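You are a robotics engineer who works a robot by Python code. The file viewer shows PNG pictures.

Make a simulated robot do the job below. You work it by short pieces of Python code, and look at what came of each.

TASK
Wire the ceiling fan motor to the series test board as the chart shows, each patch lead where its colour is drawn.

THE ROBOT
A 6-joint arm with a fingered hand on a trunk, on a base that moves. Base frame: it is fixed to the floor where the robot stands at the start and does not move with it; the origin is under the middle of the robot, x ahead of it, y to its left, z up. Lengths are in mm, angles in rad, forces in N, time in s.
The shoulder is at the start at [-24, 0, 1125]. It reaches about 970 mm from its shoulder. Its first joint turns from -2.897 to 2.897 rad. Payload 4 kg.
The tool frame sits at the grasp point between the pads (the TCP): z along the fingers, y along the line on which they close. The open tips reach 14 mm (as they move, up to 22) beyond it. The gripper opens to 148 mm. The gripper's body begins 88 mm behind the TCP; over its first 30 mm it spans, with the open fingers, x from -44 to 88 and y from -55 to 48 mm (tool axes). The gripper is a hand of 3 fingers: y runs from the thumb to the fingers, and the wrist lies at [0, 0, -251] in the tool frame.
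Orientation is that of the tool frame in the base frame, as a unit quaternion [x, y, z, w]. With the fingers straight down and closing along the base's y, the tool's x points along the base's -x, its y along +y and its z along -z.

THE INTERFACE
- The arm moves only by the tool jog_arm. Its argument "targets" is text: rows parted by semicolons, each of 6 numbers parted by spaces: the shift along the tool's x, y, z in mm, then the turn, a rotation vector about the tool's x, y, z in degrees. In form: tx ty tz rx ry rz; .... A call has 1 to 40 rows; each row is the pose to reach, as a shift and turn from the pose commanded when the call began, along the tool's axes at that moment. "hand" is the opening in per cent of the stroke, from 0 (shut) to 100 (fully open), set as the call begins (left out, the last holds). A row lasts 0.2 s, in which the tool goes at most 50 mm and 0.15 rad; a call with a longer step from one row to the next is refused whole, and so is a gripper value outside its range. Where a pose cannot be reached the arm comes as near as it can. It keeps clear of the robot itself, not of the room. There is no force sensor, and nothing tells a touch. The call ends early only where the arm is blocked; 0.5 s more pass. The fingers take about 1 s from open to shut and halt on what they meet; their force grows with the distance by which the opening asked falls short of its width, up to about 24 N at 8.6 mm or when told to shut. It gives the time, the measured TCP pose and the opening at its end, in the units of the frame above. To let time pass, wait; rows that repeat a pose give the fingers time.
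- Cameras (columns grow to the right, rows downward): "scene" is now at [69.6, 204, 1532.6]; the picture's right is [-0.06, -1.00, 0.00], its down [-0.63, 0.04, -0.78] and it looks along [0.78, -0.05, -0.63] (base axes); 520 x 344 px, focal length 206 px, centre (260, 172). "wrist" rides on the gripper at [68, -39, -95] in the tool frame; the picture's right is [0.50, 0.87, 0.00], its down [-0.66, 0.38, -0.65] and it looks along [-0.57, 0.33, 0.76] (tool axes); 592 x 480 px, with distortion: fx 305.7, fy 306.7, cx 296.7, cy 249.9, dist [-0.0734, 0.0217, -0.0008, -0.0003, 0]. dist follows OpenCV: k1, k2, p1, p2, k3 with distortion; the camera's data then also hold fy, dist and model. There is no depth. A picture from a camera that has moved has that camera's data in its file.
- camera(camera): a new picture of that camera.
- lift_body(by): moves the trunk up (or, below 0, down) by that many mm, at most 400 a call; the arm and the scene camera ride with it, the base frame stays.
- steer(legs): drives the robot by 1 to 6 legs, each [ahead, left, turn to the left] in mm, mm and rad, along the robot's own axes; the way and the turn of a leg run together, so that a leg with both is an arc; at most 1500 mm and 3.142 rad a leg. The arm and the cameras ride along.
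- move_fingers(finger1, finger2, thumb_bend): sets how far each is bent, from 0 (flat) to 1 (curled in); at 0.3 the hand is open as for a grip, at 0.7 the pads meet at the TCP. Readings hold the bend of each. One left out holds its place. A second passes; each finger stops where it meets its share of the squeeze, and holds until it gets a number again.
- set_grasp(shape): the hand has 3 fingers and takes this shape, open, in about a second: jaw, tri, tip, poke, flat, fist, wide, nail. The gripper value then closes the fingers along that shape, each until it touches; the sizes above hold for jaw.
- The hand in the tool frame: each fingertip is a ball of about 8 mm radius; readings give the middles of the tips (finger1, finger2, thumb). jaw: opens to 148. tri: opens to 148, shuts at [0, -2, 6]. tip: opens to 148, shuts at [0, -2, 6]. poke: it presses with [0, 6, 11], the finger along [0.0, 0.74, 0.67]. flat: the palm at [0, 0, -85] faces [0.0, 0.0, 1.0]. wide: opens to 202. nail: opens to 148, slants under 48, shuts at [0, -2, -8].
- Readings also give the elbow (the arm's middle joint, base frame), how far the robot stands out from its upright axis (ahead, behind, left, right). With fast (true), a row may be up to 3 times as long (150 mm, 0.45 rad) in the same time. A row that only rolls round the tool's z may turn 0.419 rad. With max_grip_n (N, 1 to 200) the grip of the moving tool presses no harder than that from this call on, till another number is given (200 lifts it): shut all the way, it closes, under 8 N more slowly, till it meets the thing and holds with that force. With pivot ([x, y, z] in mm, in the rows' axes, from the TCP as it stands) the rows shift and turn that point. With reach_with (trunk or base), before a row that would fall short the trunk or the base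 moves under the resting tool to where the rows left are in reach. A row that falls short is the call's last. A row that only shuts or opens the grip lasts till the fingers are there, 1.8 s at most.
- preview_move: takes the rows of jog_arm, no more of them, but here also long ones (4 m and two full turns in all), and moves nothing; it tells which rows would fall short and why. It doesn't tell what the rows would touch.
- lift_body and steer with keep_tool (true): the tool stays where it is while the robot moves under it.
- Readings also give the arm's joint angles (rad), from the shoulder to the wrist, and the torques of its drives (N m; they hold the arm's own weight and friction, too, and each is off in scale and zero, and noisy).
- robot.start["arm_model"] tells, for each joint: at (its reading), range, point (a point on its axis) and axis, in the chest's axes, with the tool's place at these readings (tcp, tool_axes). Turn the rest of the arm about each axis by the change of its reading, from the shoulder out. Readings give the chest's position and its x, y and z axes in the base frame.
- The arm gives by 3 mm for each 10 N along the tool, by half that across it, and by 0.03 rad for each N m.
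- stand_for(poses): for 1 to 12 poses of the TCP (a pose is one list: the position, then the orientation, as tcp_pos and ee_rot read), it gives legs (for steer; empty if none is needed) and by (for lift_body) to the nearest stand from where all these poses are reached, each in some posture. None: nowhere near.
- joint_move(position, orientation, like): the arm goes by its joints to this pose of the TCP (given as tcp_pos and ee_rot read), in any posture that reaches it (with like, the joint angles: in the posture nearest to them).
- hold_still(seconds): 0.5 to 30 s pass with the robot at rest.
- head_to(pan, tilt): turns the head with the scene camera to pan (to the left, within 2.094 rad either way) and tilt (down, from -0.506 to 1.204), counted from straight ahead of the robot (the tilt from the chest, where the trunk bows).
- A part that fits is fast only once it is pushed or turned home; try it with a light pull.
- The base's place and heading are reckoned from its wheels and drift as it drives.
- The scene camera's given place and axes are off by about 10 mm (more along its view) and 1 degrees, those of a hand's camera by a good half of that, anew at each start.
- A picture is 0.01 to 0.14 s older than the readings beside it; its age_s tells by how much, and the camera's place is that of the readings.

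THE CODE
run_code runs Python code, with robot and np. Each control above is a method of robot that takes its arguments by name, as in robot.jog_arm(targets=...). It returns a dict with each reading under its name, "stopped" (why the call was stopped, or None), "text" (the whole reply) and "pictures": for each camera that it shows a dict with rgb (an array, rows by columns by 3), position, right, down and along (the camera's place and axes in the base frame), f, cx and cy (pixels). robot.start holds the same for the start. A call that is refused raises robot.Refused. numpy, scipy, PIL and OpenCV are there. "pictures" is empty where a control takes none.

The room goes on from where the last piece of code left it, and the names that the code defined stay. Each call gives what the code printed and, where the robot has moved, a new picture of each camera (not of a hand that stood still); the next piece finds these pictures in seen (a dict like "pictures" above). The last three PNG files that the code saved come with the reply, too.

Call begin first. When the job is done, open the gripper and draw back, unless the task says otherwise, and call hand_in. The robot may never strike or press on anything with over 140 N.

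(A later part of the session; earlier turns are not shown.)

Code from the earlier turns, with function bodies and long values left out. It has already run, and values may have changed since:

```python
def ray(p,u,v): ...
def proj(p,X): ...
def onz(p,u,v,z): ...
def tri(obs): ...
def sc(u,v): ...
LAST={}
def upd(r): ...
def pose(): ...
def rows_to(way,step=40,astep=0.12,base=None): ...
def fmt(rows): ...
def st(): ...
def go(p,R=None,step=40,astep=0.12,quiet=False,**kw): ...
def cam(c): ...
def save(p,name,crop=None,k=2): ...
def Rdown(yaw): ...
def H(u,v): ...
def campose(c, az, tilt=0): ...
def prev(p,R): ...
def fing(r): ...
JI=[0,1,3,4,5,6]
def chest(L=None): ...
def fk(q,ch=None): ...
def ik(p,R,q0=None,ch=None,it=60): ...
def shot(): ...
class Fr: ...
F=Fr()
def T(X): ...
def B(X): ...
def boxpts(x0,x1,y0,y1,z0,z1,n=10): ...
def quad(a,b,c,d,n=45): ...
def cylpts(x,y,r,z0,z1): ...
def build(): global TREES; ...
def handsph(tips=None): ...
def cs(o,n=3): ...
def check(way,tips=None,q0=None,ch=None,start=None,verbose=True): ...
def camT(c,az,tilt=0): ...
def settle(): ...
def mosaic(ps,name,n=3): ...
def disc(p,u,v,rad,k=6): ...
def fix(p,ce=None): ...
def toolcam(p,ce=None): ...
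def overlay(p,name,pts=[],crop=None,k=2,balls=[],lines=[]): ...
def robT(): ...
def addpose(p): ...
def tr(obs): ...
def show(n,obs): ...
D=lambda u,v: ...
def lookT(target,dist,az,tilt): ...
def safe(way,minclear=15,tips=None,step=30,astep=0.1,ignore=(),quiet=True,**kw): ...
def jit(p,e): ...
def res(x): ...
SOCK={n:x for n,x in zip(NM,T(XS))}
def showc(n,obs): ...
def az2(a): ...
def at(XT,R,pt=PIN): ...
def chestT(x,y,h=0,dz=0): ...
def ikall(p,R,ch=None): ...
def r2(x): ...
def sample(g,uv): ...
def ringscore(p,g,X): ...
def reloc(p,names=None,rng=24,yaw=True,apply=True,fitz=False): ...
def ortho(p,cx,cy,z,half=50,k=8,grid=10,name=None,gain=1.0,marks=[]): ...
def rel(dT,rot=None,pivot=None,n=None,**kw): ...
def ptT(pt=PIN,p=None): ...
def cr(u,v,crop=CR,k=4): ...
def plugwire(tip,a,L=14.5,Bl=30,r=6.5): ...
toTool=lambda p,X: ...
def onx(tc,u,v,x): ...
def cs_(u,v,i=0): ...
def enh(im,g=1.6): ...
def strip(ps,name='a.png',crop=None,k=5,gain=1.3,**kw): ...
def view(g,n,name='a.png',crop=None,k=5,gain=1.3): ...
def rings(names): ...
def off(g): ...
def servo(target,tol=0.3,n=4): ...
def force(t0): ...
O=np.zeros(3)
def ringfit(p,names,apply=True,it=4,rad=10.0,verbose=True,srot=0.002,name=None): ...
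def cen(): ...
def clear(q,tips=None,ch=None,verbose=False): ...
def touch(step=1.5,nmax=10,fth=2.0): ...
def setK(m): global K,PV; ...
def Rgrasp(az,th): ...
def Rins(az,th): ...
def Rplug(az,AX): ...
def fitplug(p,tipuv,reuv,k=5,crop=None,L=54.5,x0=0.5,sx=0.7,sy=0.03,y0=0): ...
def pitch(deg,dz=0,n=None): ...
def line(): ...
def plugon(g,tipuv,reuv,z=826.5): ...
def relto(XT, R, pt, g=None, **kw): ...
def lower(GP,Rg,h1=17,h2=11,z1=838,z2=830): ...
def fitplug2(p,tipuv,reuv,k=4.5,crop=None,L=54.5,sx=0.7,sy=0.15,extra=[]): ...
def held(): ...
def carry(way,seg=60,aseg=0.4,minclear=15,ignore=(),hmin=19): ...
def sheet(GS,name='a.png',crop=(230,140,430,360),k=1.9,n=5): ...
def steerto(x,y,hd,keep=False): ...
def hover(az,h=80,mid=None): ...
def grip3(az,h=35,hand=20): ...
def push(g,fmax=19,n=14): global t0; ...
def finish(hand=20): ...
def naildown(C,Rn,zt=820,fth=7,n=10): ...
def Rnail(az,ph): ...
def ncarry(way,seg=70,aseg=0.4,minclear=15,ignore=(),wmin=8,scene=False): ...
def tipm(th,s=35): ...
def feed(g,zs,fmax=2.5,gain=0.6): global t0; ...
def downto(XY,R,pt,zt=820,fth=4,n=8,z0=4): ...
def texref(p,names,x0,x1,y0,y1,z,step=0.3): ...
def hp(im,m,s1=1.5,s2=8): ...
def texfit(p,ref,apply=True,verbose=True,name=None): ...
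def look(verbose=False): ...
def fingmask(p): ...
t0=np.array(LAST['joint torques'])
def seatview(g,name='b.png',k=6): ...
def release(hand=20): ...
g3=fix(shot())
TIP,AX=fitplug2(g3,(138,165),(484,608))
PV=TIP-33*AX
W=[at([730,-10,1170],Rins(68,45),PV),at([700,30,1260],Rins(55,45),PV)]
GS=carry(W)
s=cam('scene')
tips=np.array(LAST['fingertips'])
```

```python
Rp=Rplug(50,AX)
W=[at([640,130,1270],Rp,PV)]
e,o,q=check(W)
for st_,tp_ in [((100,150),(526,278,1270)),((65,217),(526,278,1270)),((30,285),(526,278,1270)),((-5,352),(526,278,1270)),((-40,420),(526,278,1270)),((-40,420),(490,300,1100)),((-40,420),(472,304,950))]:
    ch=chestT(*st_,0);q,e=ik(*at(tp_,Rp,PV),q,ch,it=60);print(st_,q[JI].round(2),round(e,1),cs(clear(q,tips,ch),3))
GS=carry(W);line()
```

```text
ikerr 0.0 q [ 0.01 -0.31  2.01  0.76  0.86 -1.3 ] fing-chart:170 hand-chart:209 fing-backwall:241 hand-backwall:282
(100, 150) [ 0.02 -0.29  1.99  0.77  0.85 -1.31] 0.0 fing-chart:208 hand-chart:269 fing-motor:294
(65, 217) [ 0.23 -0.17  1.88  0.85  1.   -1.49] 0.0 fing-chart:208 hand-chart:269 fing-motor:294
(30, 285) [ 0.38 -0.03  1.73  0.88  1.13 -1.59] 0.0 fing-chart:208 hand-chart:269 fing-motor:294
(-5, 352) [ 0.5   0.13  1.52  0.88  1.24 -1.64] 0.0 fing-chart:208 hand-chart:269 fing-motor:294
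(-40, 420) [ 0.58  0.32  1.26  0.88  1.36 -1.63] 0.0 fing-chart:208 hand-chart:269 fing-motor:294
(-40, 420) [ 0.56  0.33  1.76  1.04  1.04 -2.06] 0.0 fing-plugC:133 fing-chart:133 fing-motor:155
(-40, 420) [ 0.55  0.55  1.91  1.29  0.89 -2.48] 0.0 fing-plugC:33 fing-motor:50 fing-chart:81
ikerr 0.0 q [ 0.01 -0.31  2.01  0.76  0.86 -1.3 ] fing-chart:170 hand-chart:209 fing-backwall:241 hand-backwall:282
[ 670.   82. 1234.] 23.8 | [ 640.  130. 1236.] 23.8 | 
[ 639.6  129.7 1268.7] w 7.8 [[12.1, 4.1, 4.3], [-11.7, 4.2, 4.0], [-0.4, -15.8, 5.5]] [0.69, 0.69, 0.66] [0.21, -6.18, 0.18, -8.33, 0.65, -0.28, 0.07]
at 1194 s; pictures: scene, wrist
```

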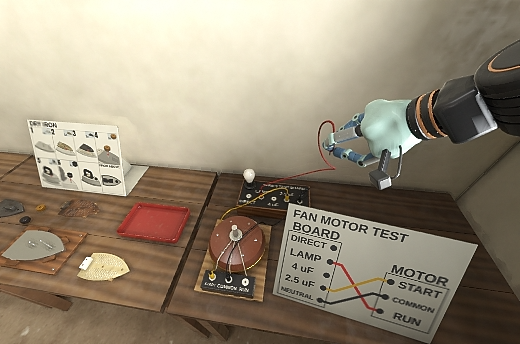

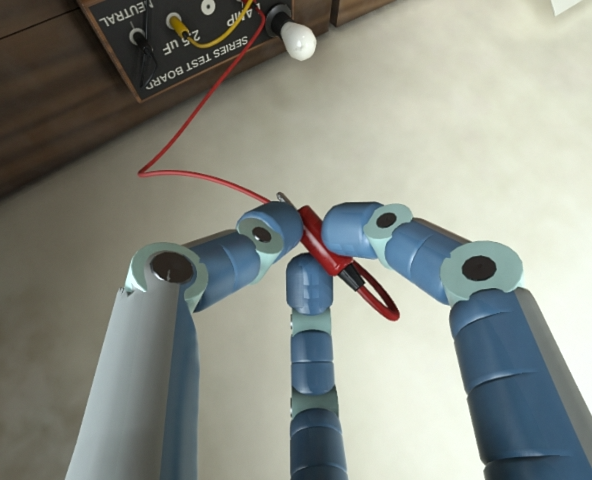

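```python
steerto(130,170,0,keep=True);print(held(),ptT(PV),LAST['joint angles'])
GS=carry([at([560,250,1250],Rp,PV)])
steerto(-40,420,0,keep=True);print(held(),ptT(PV),LAST['joint angles'])
upd(robot.head_to(pan=-0.2,tilt=0.7));None
```

```text
(array([140.514, 175.717]), np.float64(-0.5789980573660038)) None
23.802100747623093 [ 642.371  131.271 1269.601] [0.449, 0.021, 0.0, 1.66, 0.887, 1.199, -1.635]
ikerr 0.0 q [ 0.18 -0.28  2.04  0.86  0.94 -1.51] fing-chart:161 hand-chart:227 fing-motor:279 fing-plugY:300
[ 614.  171. 1230.] 23.8 | [ 585.  212. 1221.] 23.8 | [ 562.  250. 1221.] 23.8 | 
(array([-46.363, 413.117]), np.float64(-0.23522338028751122)) None
22.511774696811447 [ 561.85   251.545 1252.302] [0.572, 0.459, 0.0, 1.073, 0.871, 1.384, -1.593]
at 1211 s; pictures: scene, wrist
```

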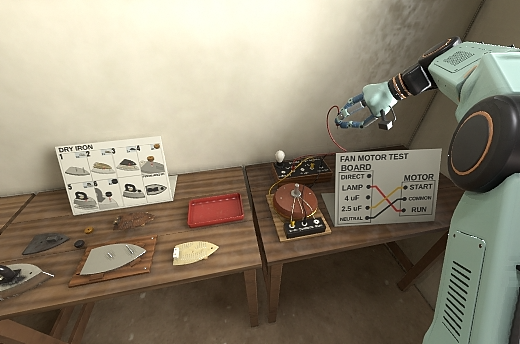

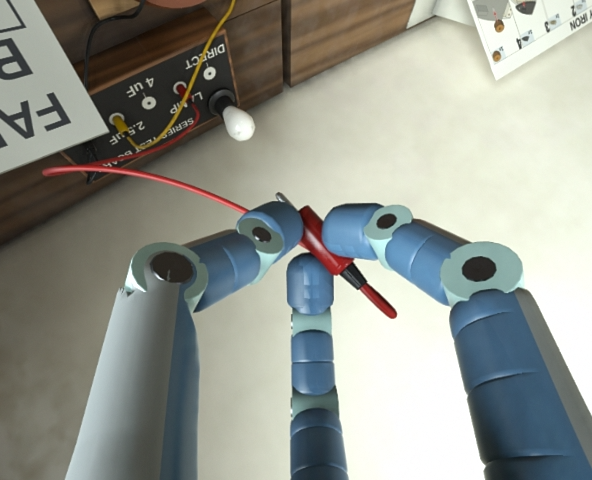

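```python
g4=fix(shot());strip([g3,g4],k=4.5);s=cam('scene');overlay(s,'b.png',crop=(255,80,405,250),k=6);line()
```

```text
[ 561.5  251.9 1252.5] w 8.2 [[10.8, 4.0, 3.3], [-11.7, 4.2, 4.0], [-0.4, -15.8, 5.5]] [0.69, 0.69, 0.66] [1.06, -20.08, 0.32, -7.76, 0.8, -0.11, 0.11]
at 1211 s; pictures: a.png, b.png
```

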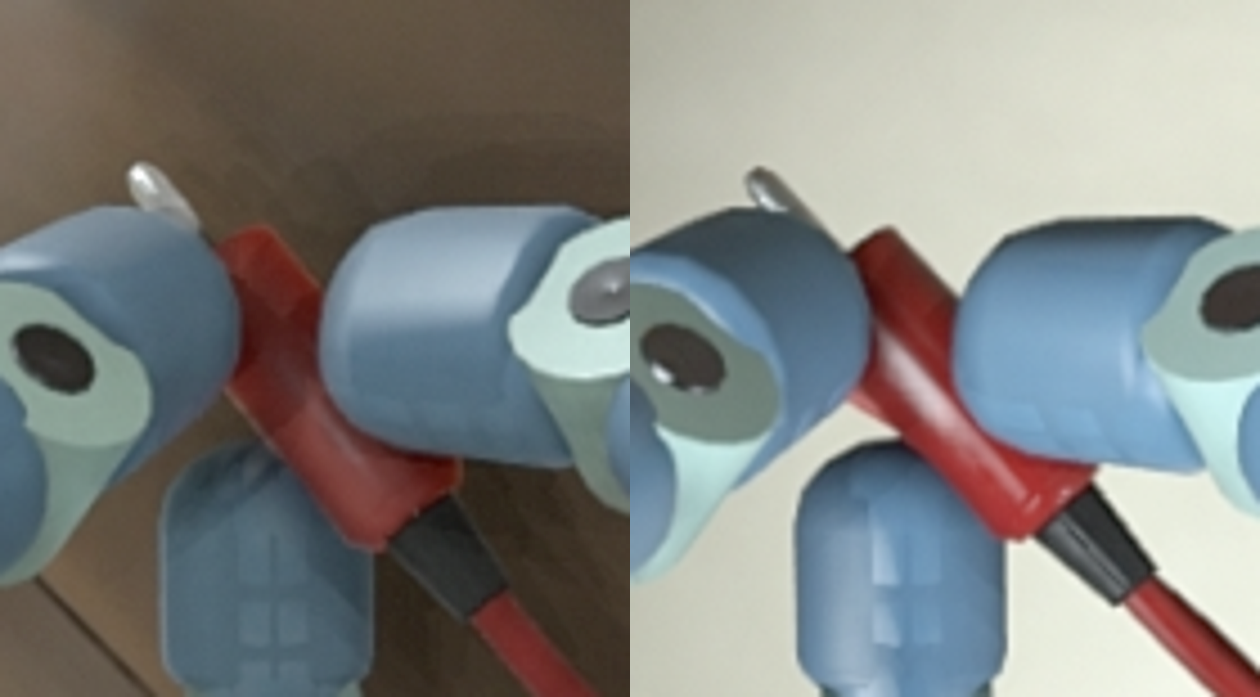

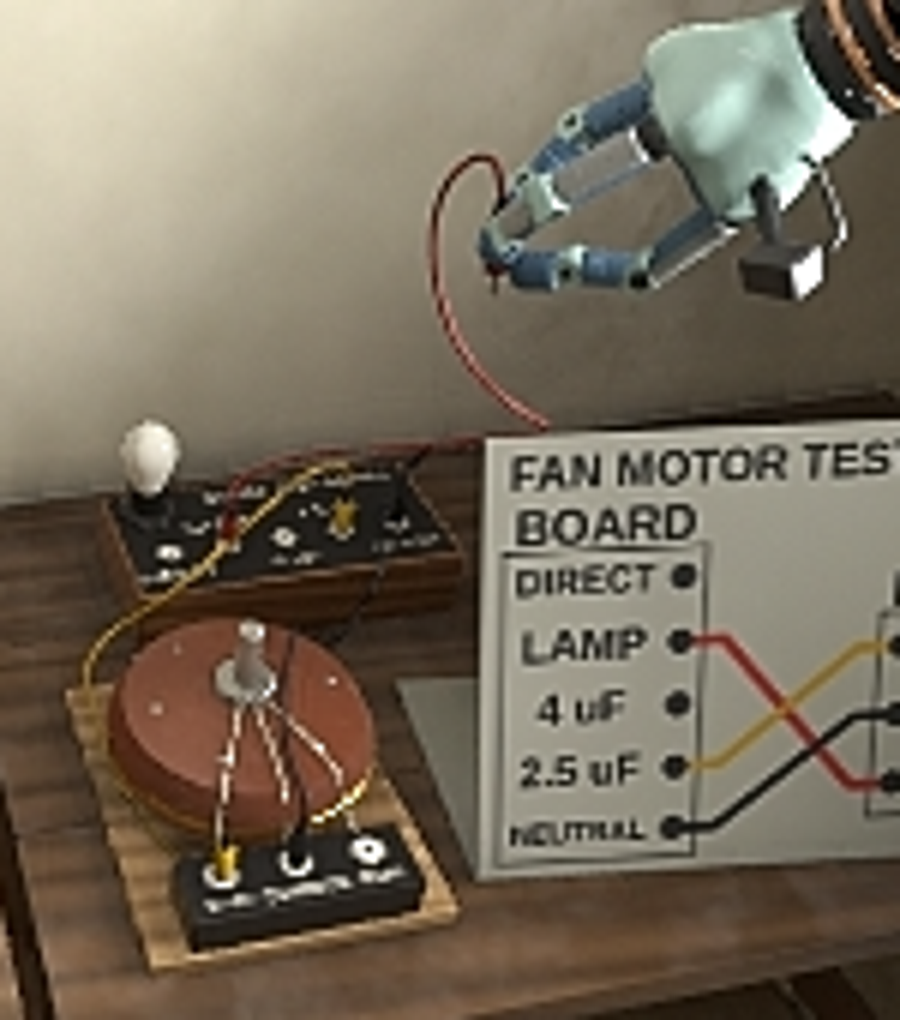

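```python
def tri2(p1,uv1,p2,uv2):
    o1,d1=ray(p1,*uv1);o2,d2=ray(p2,*uv2);t=np.linalg.lstsq(np.stack([d1,-d2],1),o2-o1,rcond=None)[0];a,b=o1+t[0]*d1,o2+t[1]*d2;return T((a+b)/2),np.linalg.norm(a-b)
print(tri2(g4,(44,172),s,(349,153.5)))
GS=carry([at([545,360,1250],Rp,PV)])
s=cam('scene');overlay(s,'b.png',crop=(235,80,385,250),k=6);line()
```

```text
(array([ 607.159,  138.786, 1077.189]), np.float64(28.69906088431319))
ikerr 0.0 q [ 0.4   0.25  1.39  0.87  1.18 -1.57] fing-chart:180 hand-chart:239 fing-motor:259 fing-plugC:273
[ 554.  307. 1218.] 22.5 | [ 544.  358. 1217.] 22.5 | 
[ 544.3  358.5 1249.5] w 8.2 [[10.8, 4.0, 3.3], [-11.7, 4.2, 4.0], [-0.4, -15.8, 5.5]] [0.69, 0.69, 0.66] [0.92, -16.77, 0.25, -8.06, 0.77, -0.04, 0.07]
at 1214 s; pictures: scene, wrist, b.png
```

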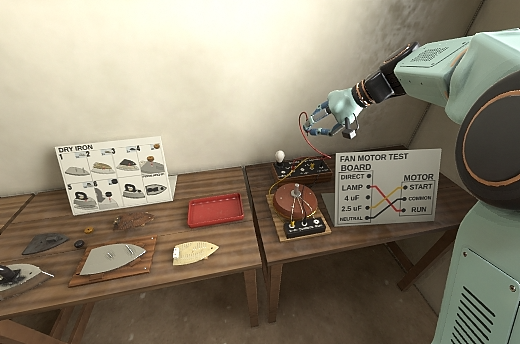

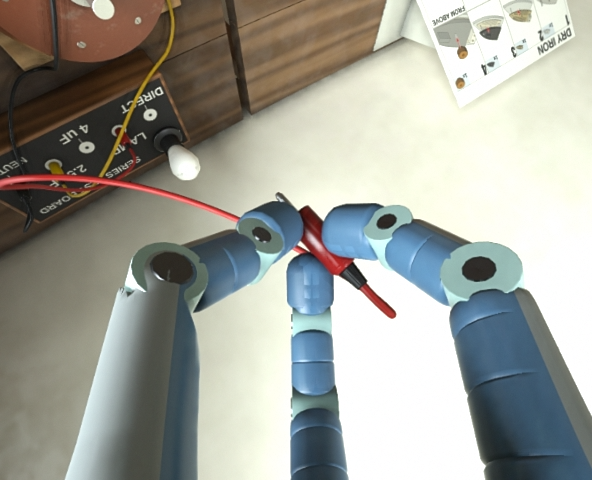

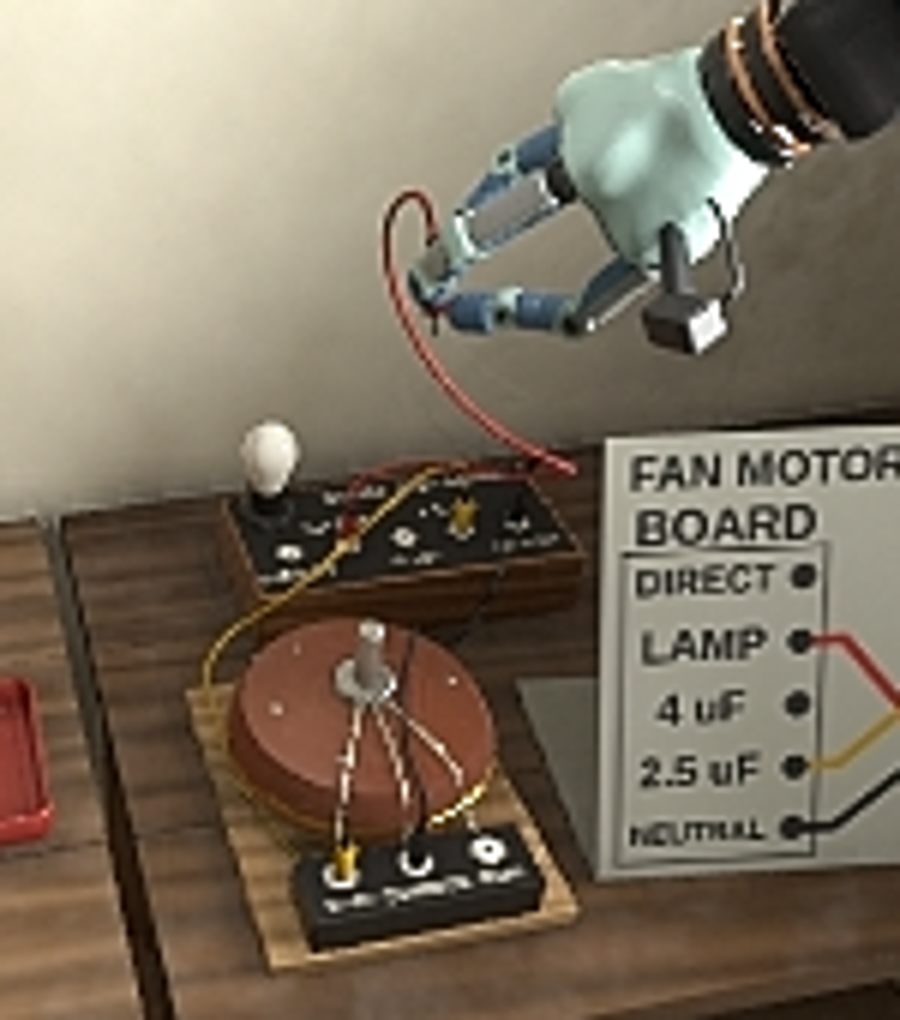

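```python
GS=carry([at([510,375,1180],Rp,PV),at([480,375,1090],Rp,PV)])
s=cam('scene');overlay(s,'b.png',crop=(235,100,385,250),k=6);line()
```

```text
ikerr 0.0 q [ 0.41  0.23  1.92  1.12  0.9  -2.07] fing-plugC:108 fing-motor:142 fing-plugS:160 hand-plugC:178
[ 527.  367. 1181.] 22.5 | [ 510.  376. 1150.] 22.5 | [ 496.  376. 1101.] 22.5 | [ 480.  373. 1058.] 22.5 | 
[ 480.3  373.5 1090.6] w 8.3 [[10.8, 4.0, 3.3], [-11.7, 4.2, 4.0], [-0.4, -15.8, 5.5]] [0.69, 0.69, 0.66] [0.46, -15.43, 0.23, -6.77, 0.51, 0.27, 0.15]
at 1219 s; pictures: scene, wrist, b.png
```

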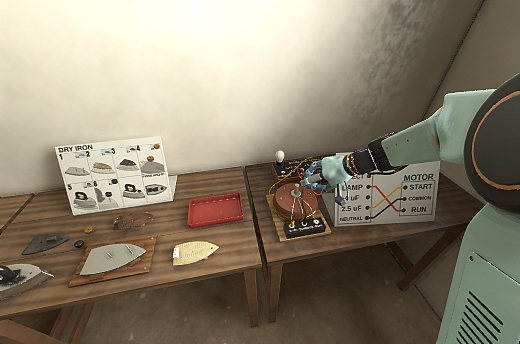

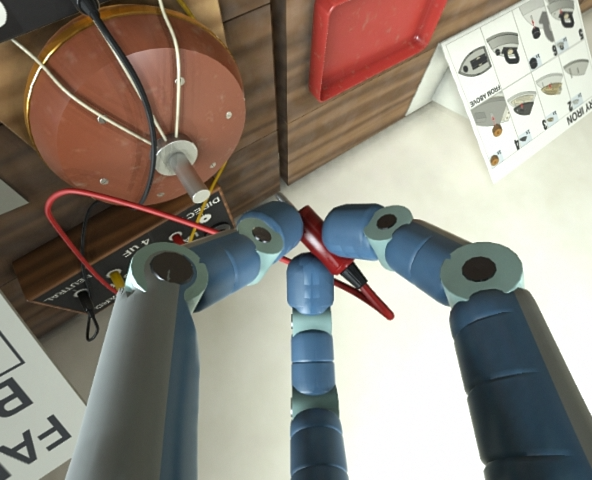

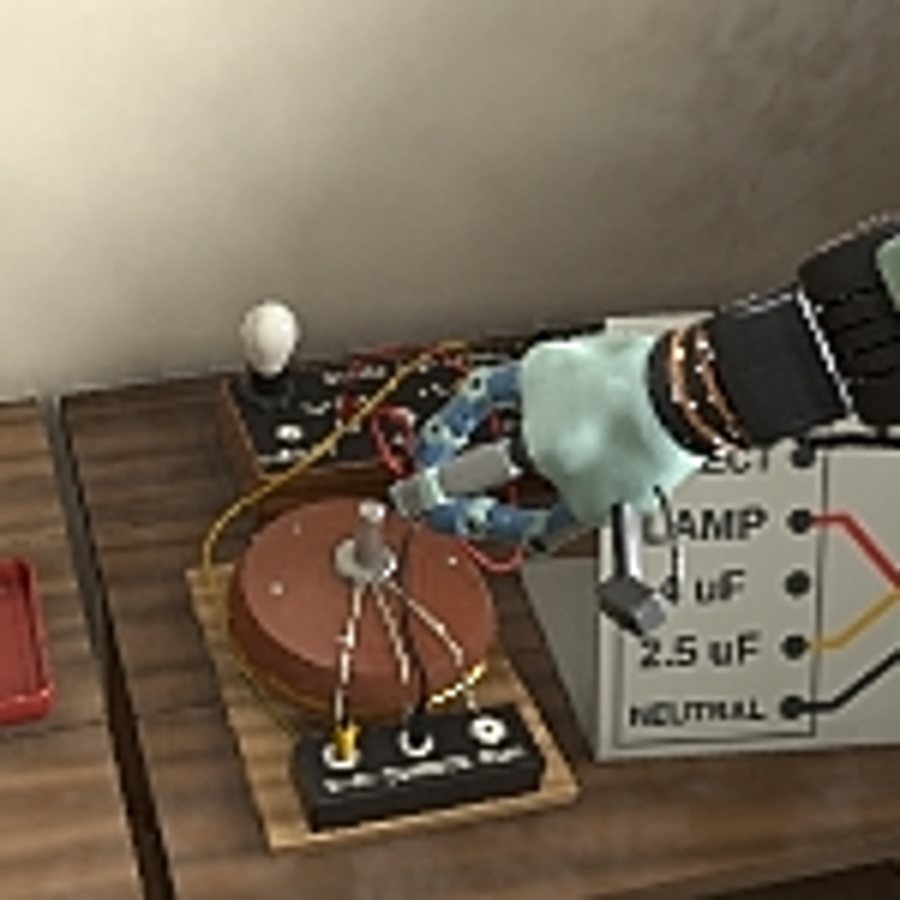

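```python
GS=carry([at([455,300,1050],Rp,PV),at([445,290,1000],Rp,PV)])
g=fix(shot());ob=reloc(g,['RUN','COMMON','START'],apply=False,yaw=False)
an=np.linspace(0,2*np.pi,40);cir=lambda n,r=10:B(SOCK[n]+r*np.stack([np.cos(an),np.sin(an),0*an],1))
overlay(g,'a.png',crop=(0,0,592,400),k=2,lines=[cir(n) for n in ('RUN','COMMON','START')]);line()
```

```text
ikerr 0.0 q [ 0.6   0.42  1.95  1.2   0.95 -2.39] fing-plugC:70 fing-motor:106 fing-chart:113 fing-plugS:132
[ 470.  336. 1037.] 22.5 | [ 455.  302. 1015.] 22.5 | [443. 290. 968.] 22.0 | 
reloc ['RUN'] shift [-2.59 -6.58  0.  ] yaw -0.00 rms 0.00 px
[ 443.4  289.7 1000.7] w 8.3 [[10.8, 4.0, 3.3], [-11.2, 4.4, 4.6], [-0.4, -15.8, 5.5]] [0.69, 0.69, 0.66] [0.83, -18.25, 0.22, -5.43, 0.55, 0.54, 0.09]
at 1222 s; pictures: scene, wrist, a.png
```

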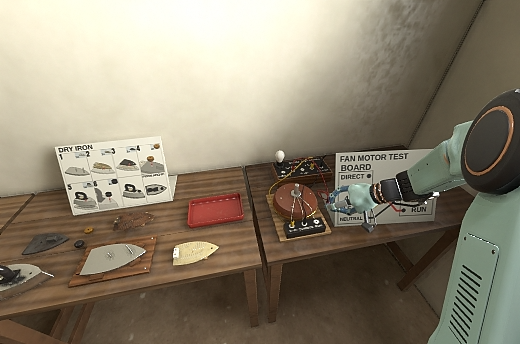

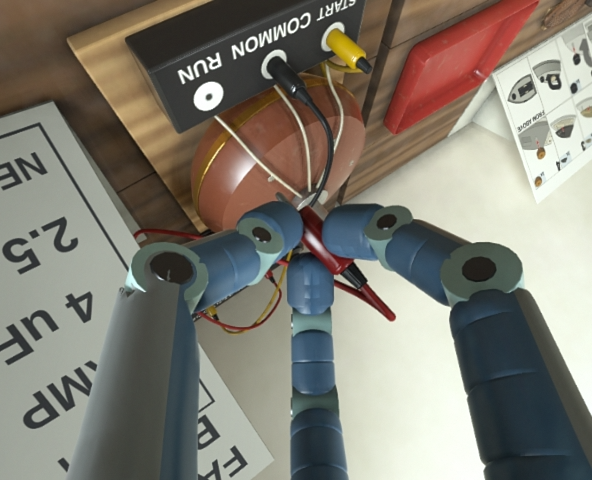

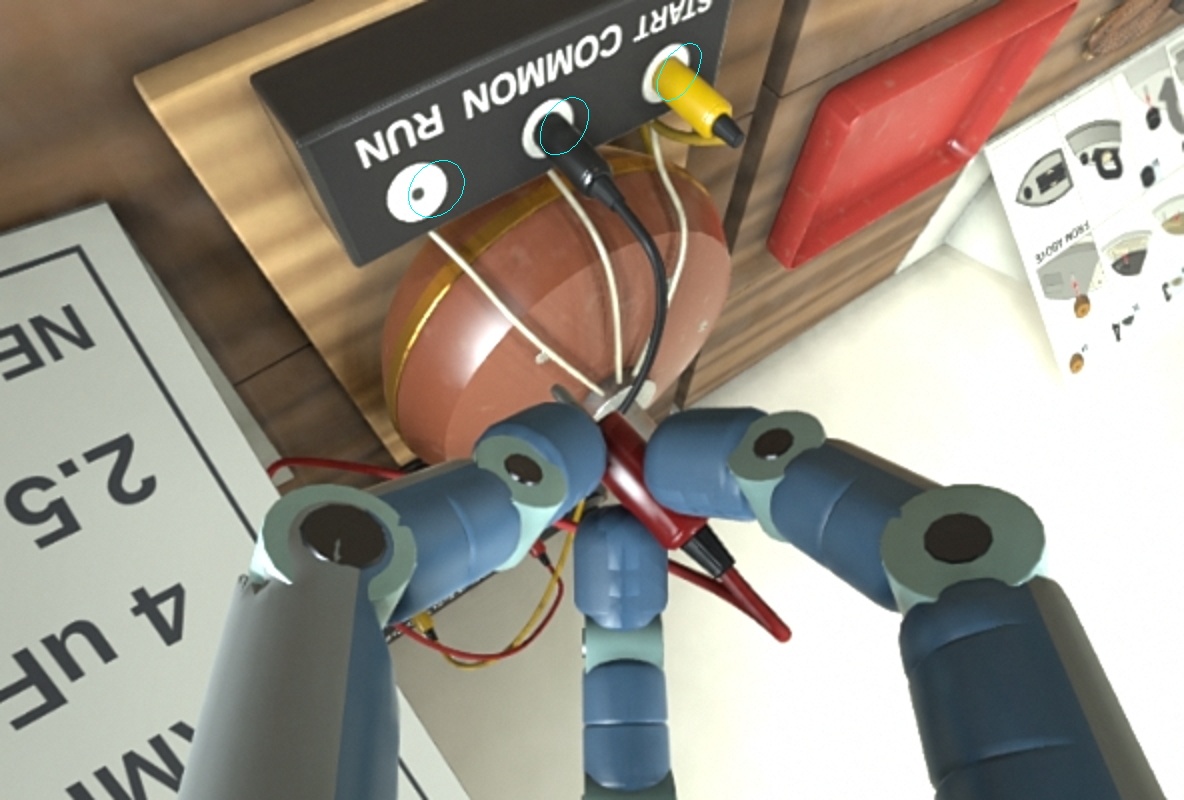

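```python
reloc(g,['RUN','COMMON','START'],yaw=False);RN=['RUN','COMMON','START']
ringfit(g,RN);ringfit(g,RN);print(F.t)
overlay(g,'b.png',crop=(170,0,390,140),k=5,lines=[cir(n) for n in RN]);g5=g
strip([g4,g5],k=4.5,gain=1.8)
```

```text
reloc ['RUN'] shift [-2.59 -6.58  0.  ] yaw -0.00 rms 0.00 px
ringfit n 153 shift [ 0.07 -0.35  0.42] rot [ 0.01 -0.03 -0.05] med 0.18 px
ringfit n 153 shift [-0.   -0.    0.01] rot [ 0.01 -0.03 -0.05] med 0.18 px
[ 2.376 -5.638  0.426]
at 1222 s; pictures: b.png, a.png
```

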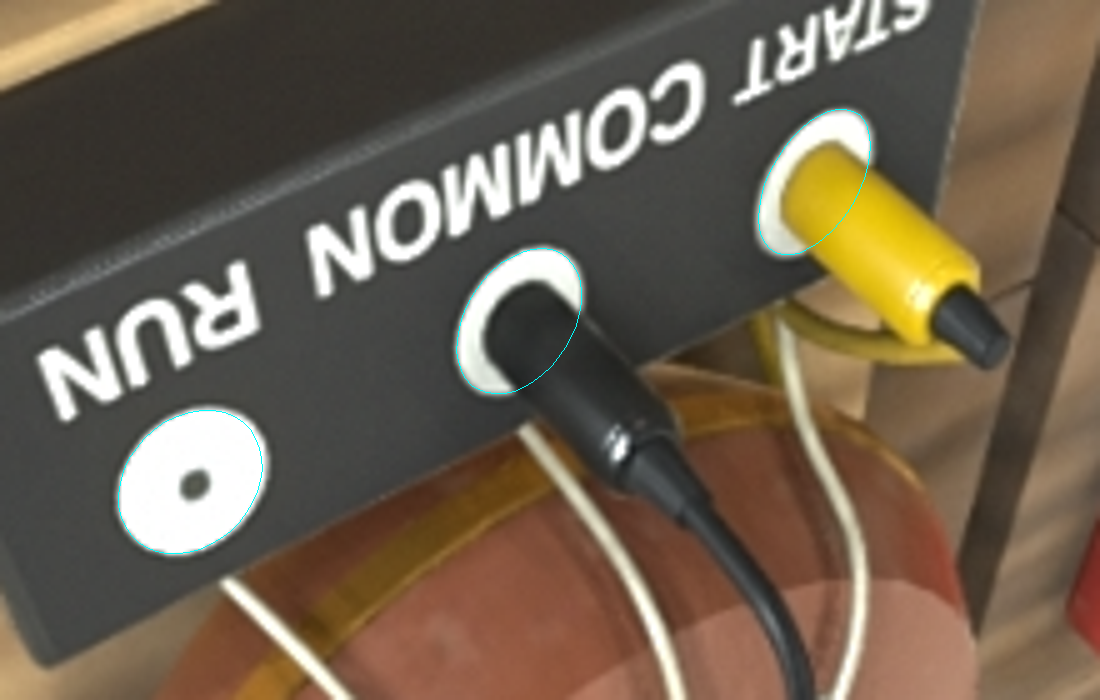

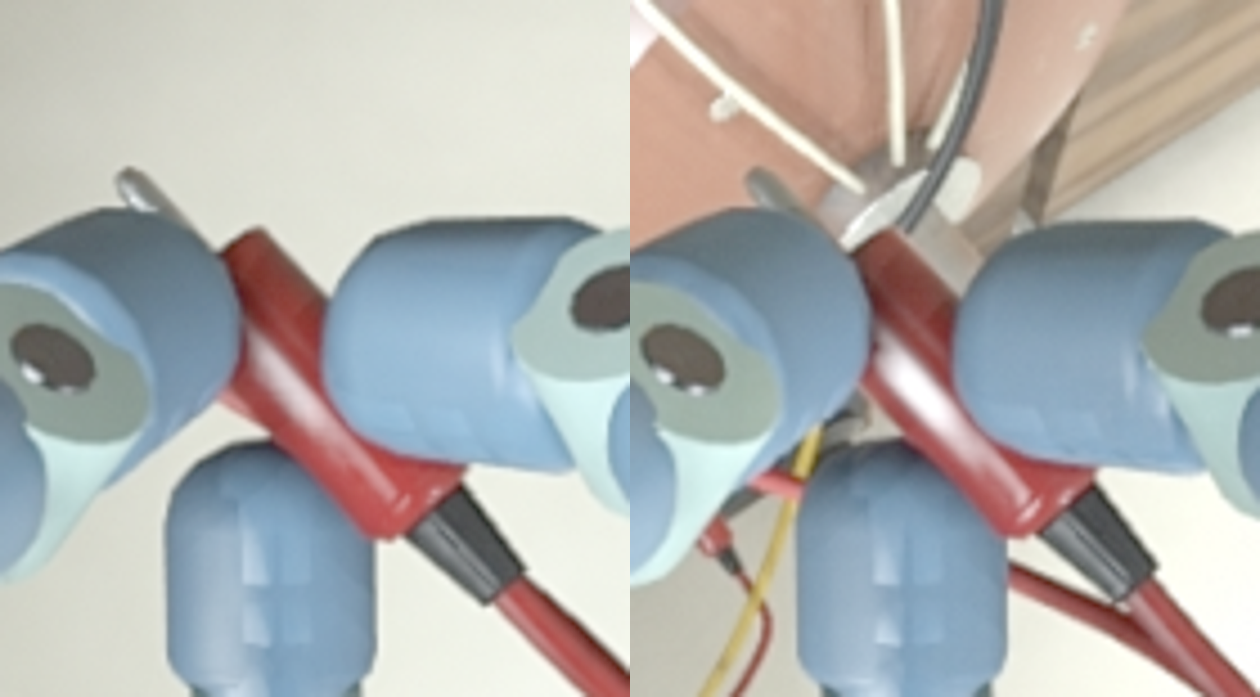

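```python
TIP0,AX0=TIP.copy(),AX.copy()
TIP,AX=fitplug2(g5,(124,170),(508,587));PV=TIP-33*AX
_=fitplug2(g4,(124,170),(508,587));_=fitplug2(g5,(124,170),(508,587),sx=3,sy=0.3)
Rp=Rplug(50,AX)
W=[at(SOCK['RUN']+[0,-3,60],Rp,TIP),at(SOCK['RUN']+[0,0,28],Rp,TIP)]
GS=carry(W);g6=look(verbose=True);print(off(g6));view(g6,'RUN',crop=(170,90,400,310),k=4)
```

```text
tip [  2.314 -20.016  27.896] axis [ 0.065 -0.798  0.6  ] theta 53.1 skew 3.7 res [ 0.   0.  -0.  -0.  -0.1  0.4] dist [11.9 12.  15.5] pinch 33.8 from tip
tip [  2.434 -20.065  27.67 ] axis [ 0.078 -0.81   0.581] theta 54.3 skew 4.5 res [ 0.   0.  -0.  -0.  -0.1  0.5] dist [12.4 12.6 15.6] pinch 33.8 from tip
tip [  2.282 -20.005  27.96 ] axis [ 0.059 -0.792  0.607] theta 52.5 skew 3.4 res [ 0.   0.  -0.  -0.  -0.1  0.2] dist [11.6 12.1 15.4] pinch 33.9 from tip
ikerr 0.0 q [ 0.6   0.65  1.89  1.4   1.01 -2.63] fing-motor:35 fing-plugC:37 fing-chart:71 fing-table:83
[472. 301. 931.] 22.0 | [471. 304. 899.] 22.0 | 
ringfit n 154 shift [ 0.88  0.62 -0.84] rot [ 0.05 -0.01 -0.07] med 0.14 px
[-0.37  -1.249 27.463]
at 1225 s; pictures: scene, wrist, a.png
```

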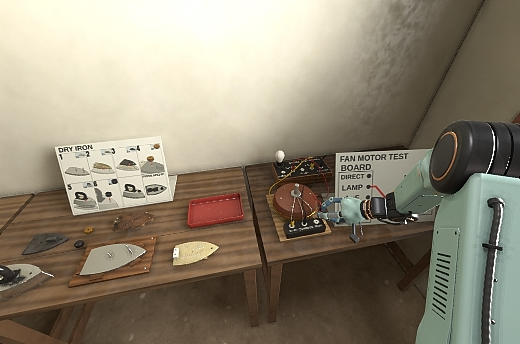

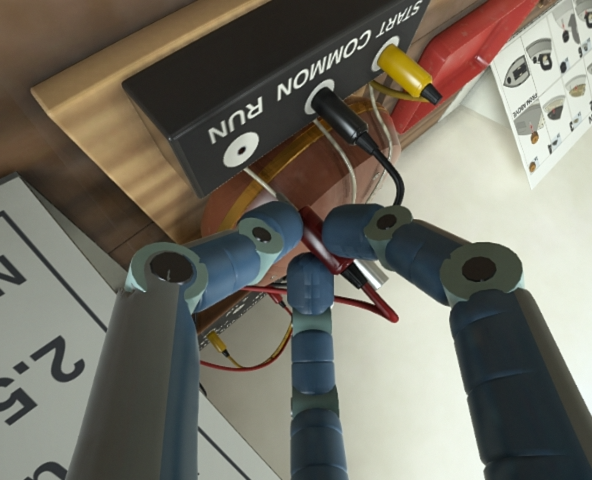

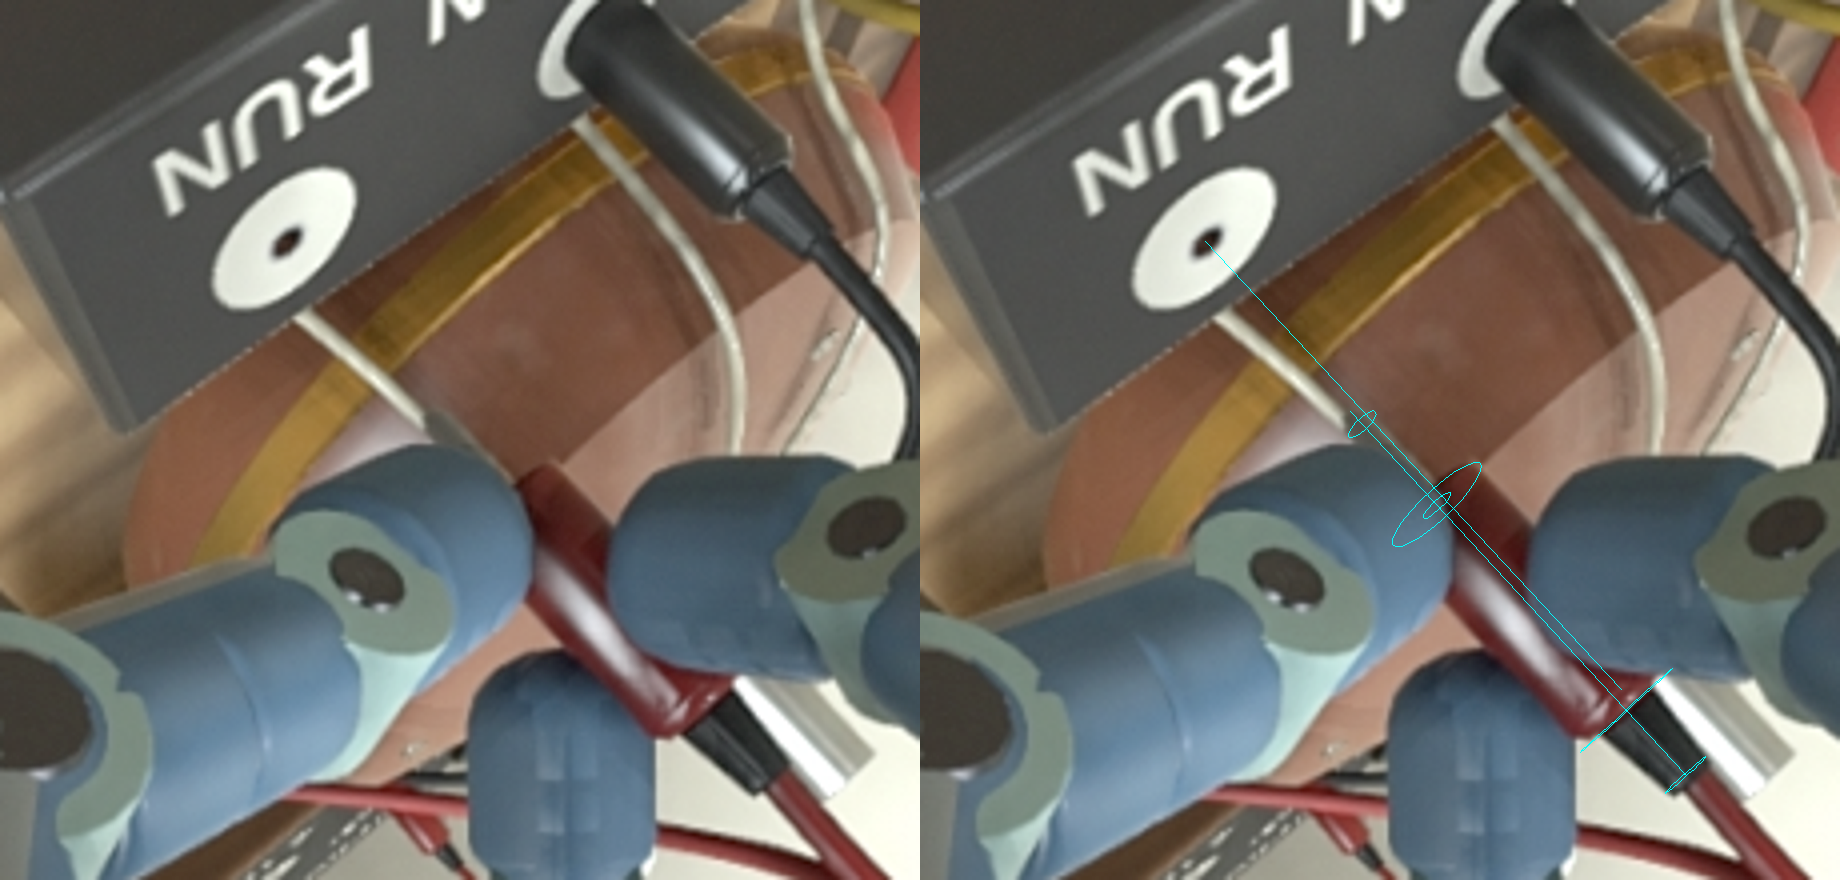

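```python
tips=np.array(LAST['fingertips'])
for z in (10,3,0,-3,-6):
    R=Rp;p=B(SOCK['RUN']+[0,0,z])-R.apply(TIP);q,e=ik(p,R,np.array(LAST['joint angles']));print(z,q[JI].round(2),cs(clear(q,tips),4))
g=servo([0,0,12]);g=servo([0,0,3.5]);view(g,'RUN',crop=(215,135,400,310),k=5);g7=g;line()
```

```text
10 [ 0.59  0.69  1.89  1.42  1.   -2.67] fing-motor:17 fing-plugC:34 fing-chart:64 fing-table:65
3 [ 0.59  0.7   1.88  1.43  1.   -2.68] fing-motor:10 fing-plugC:34 fing-table:58 fing-chart:61
0 [ 0.59  0.71  1.88  1.43  1.   -2.69] fing-motor:7 fing-plugC:34 fing-table:55 fing-chart:60
-3 [ 0.59  0.72  1.88  1.44  1.   -2.69] fing-motor:5 fing-plugC:34 fing-table:52 fing-chart:59
-6 [ 0.59  0.73  1.88  1.44  1.   -2.7 ] fing-motor:2 fing-plugC:34 fing-table:49 fing-chart:58
servo [ 1.463  0.634 11.839]
servo [0.097 0.18  3.199]
[470.9 305.1 907.5] w 8.3 [[10.8, 4.0, 3.3], [-11.2, 4.4, 4.6], [-0.4, -15.8, 5.5]] [0.69, 0.69, 0.66] [1.17, -20.25, 0.22, -4.2, 0.37, 0.77, 0.11]
at 1232 s; pictures: scene, wrist, a.png
```

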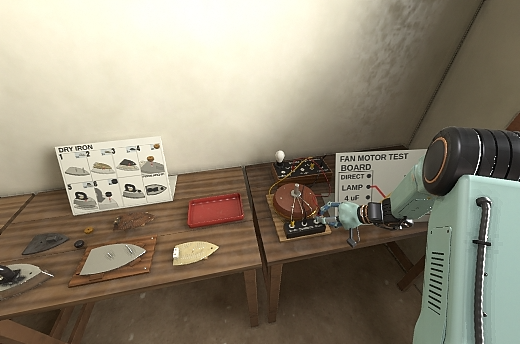

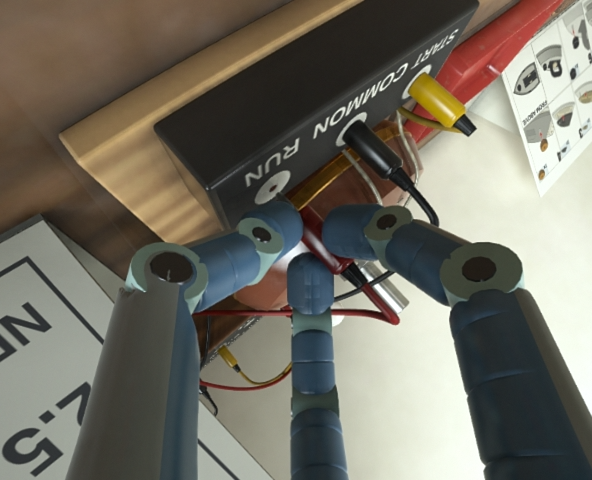

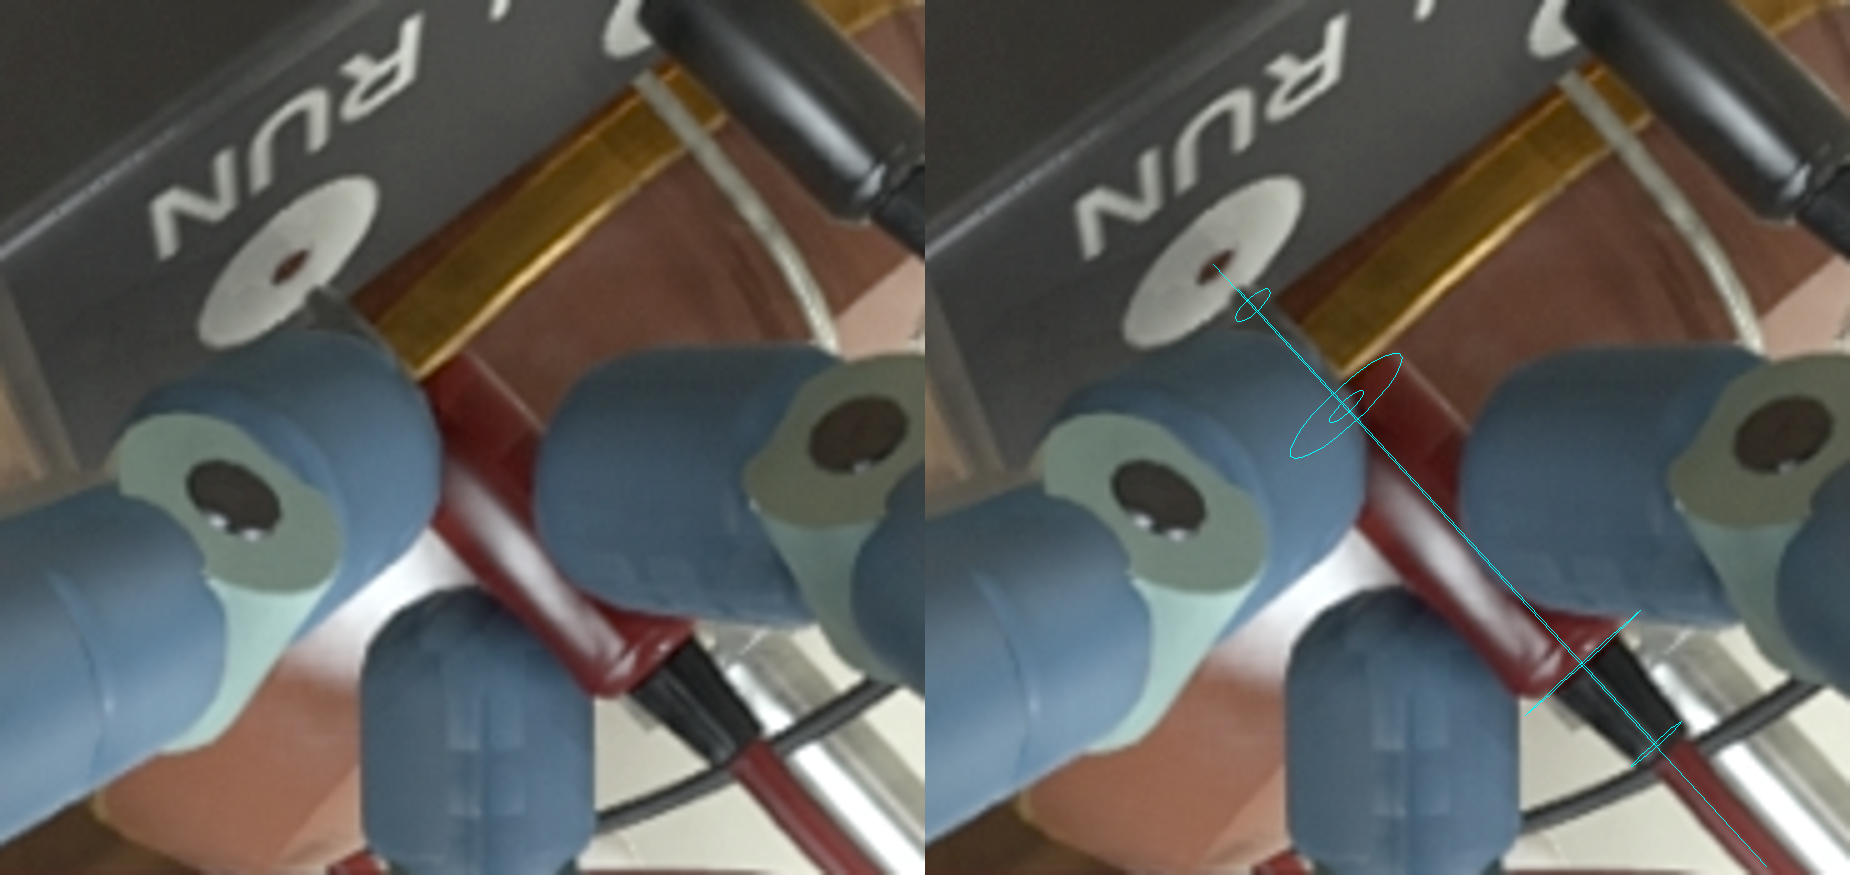

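```python
g,GS=feed(g,[1,-1,-2.5,-4]);sheet(GS,crop=(235,160,385,310),k=2.6);view(g,'RUN',name='b.png',k=5);line()
```

```text
[-0.13  0.04  1.31] [-0.1 -0.1  0.1] 22.0
[-0.3  -0.14  0.37] [-0.1  0.1  0. ] 22.0
[-0.22 -0.14 -2.69] [ 0.3 -0.  -0.1] 21.7
[-0.14 -0.08 -3.57] [0.3 0.1 0.9] 21.7
[471.9 306.9 899.6] w 8.1 [[10.5, 3.9, 3.5], [-11.2, 4.4, 4.6], [-0.4, -15.8, 5.5]] [0.69, 0.69, 0.66] [1.22, -19.8, 0.32, -3.96, 0.2, 0.56, 0.11]
at 1236 s; pictures: scene, wrist, a.png, b.png
```

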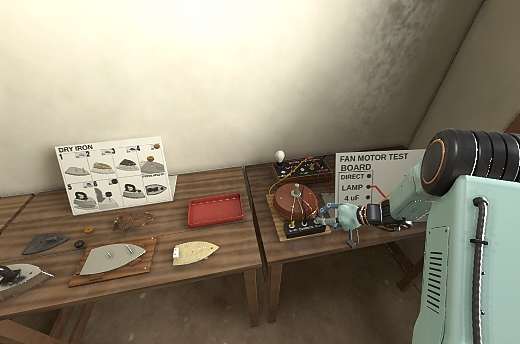

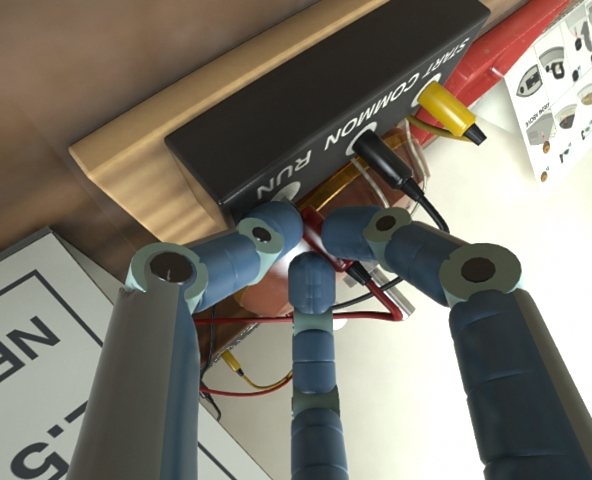

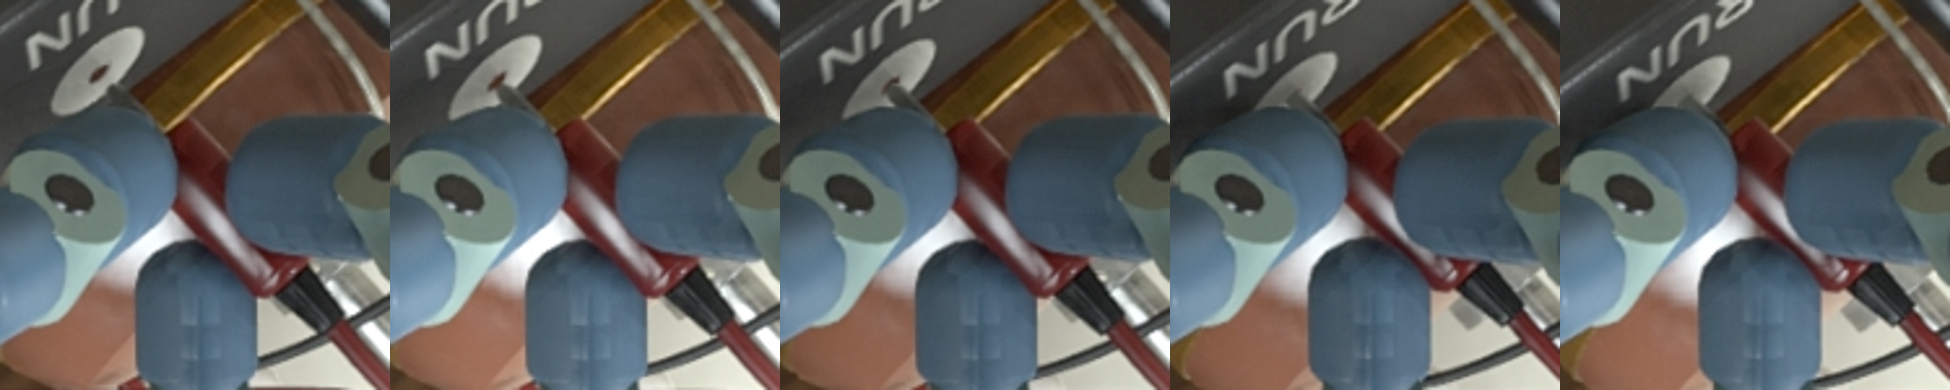

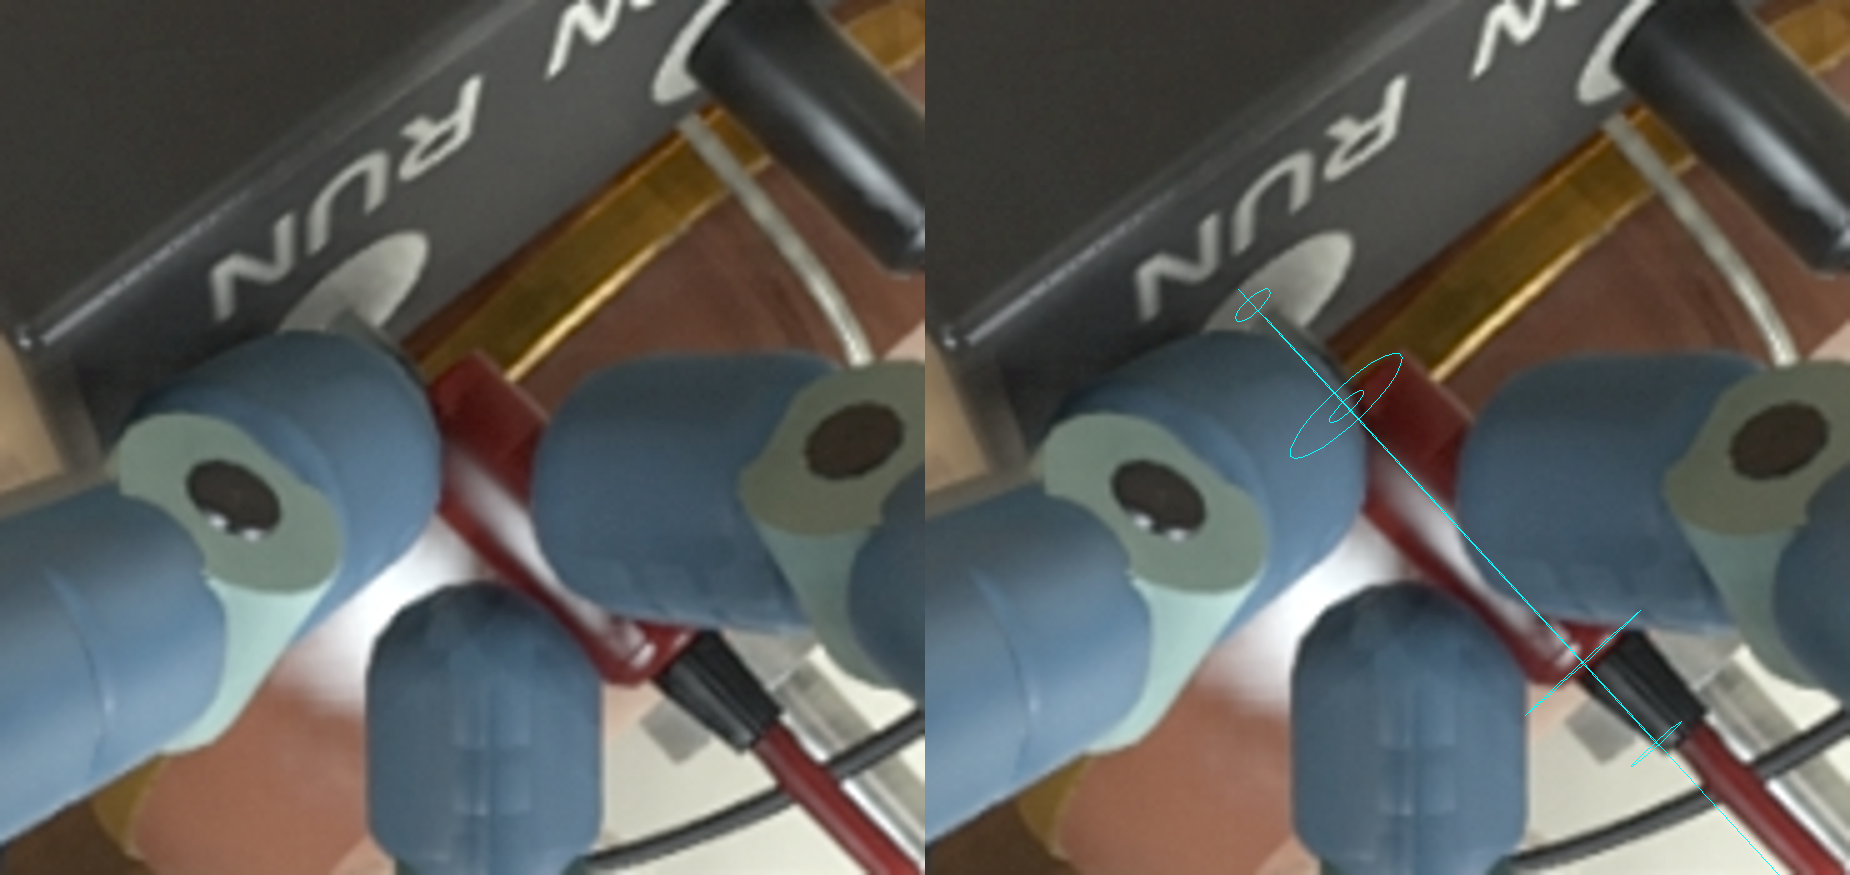

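```python
g8=g;GS=[g]
for i in range(2):
    rel([0,0,-1.2]);settle();g=look();f=force(t0);print(off(g).round(2),f,'%.1f'%held());GS.append(g)
    if f[2]>4 or held()<19: break
strip(GS,crop=(255,170,385,310),k=4.5);line()
```

```text
[-0.24 -0.11 -5.09] [0.4 0.3 2.2] 21.1
[-0.59 -0.74 -6.51] [0.4 0.1 2.5] 20.3
[471.9 304.8 897.1] w 8.6 [[9.9, 4.9, 4.4], [-10.4, 5.5, 4.4], [-0.4, -15.8, 5.5]] [0.69, 0.69, 0.66] [1.09, -19.17, 0.18, -3.51, 0.06, 0.23, 0.14]
at 1238 s; pictures: scene, wrist, a.png
```

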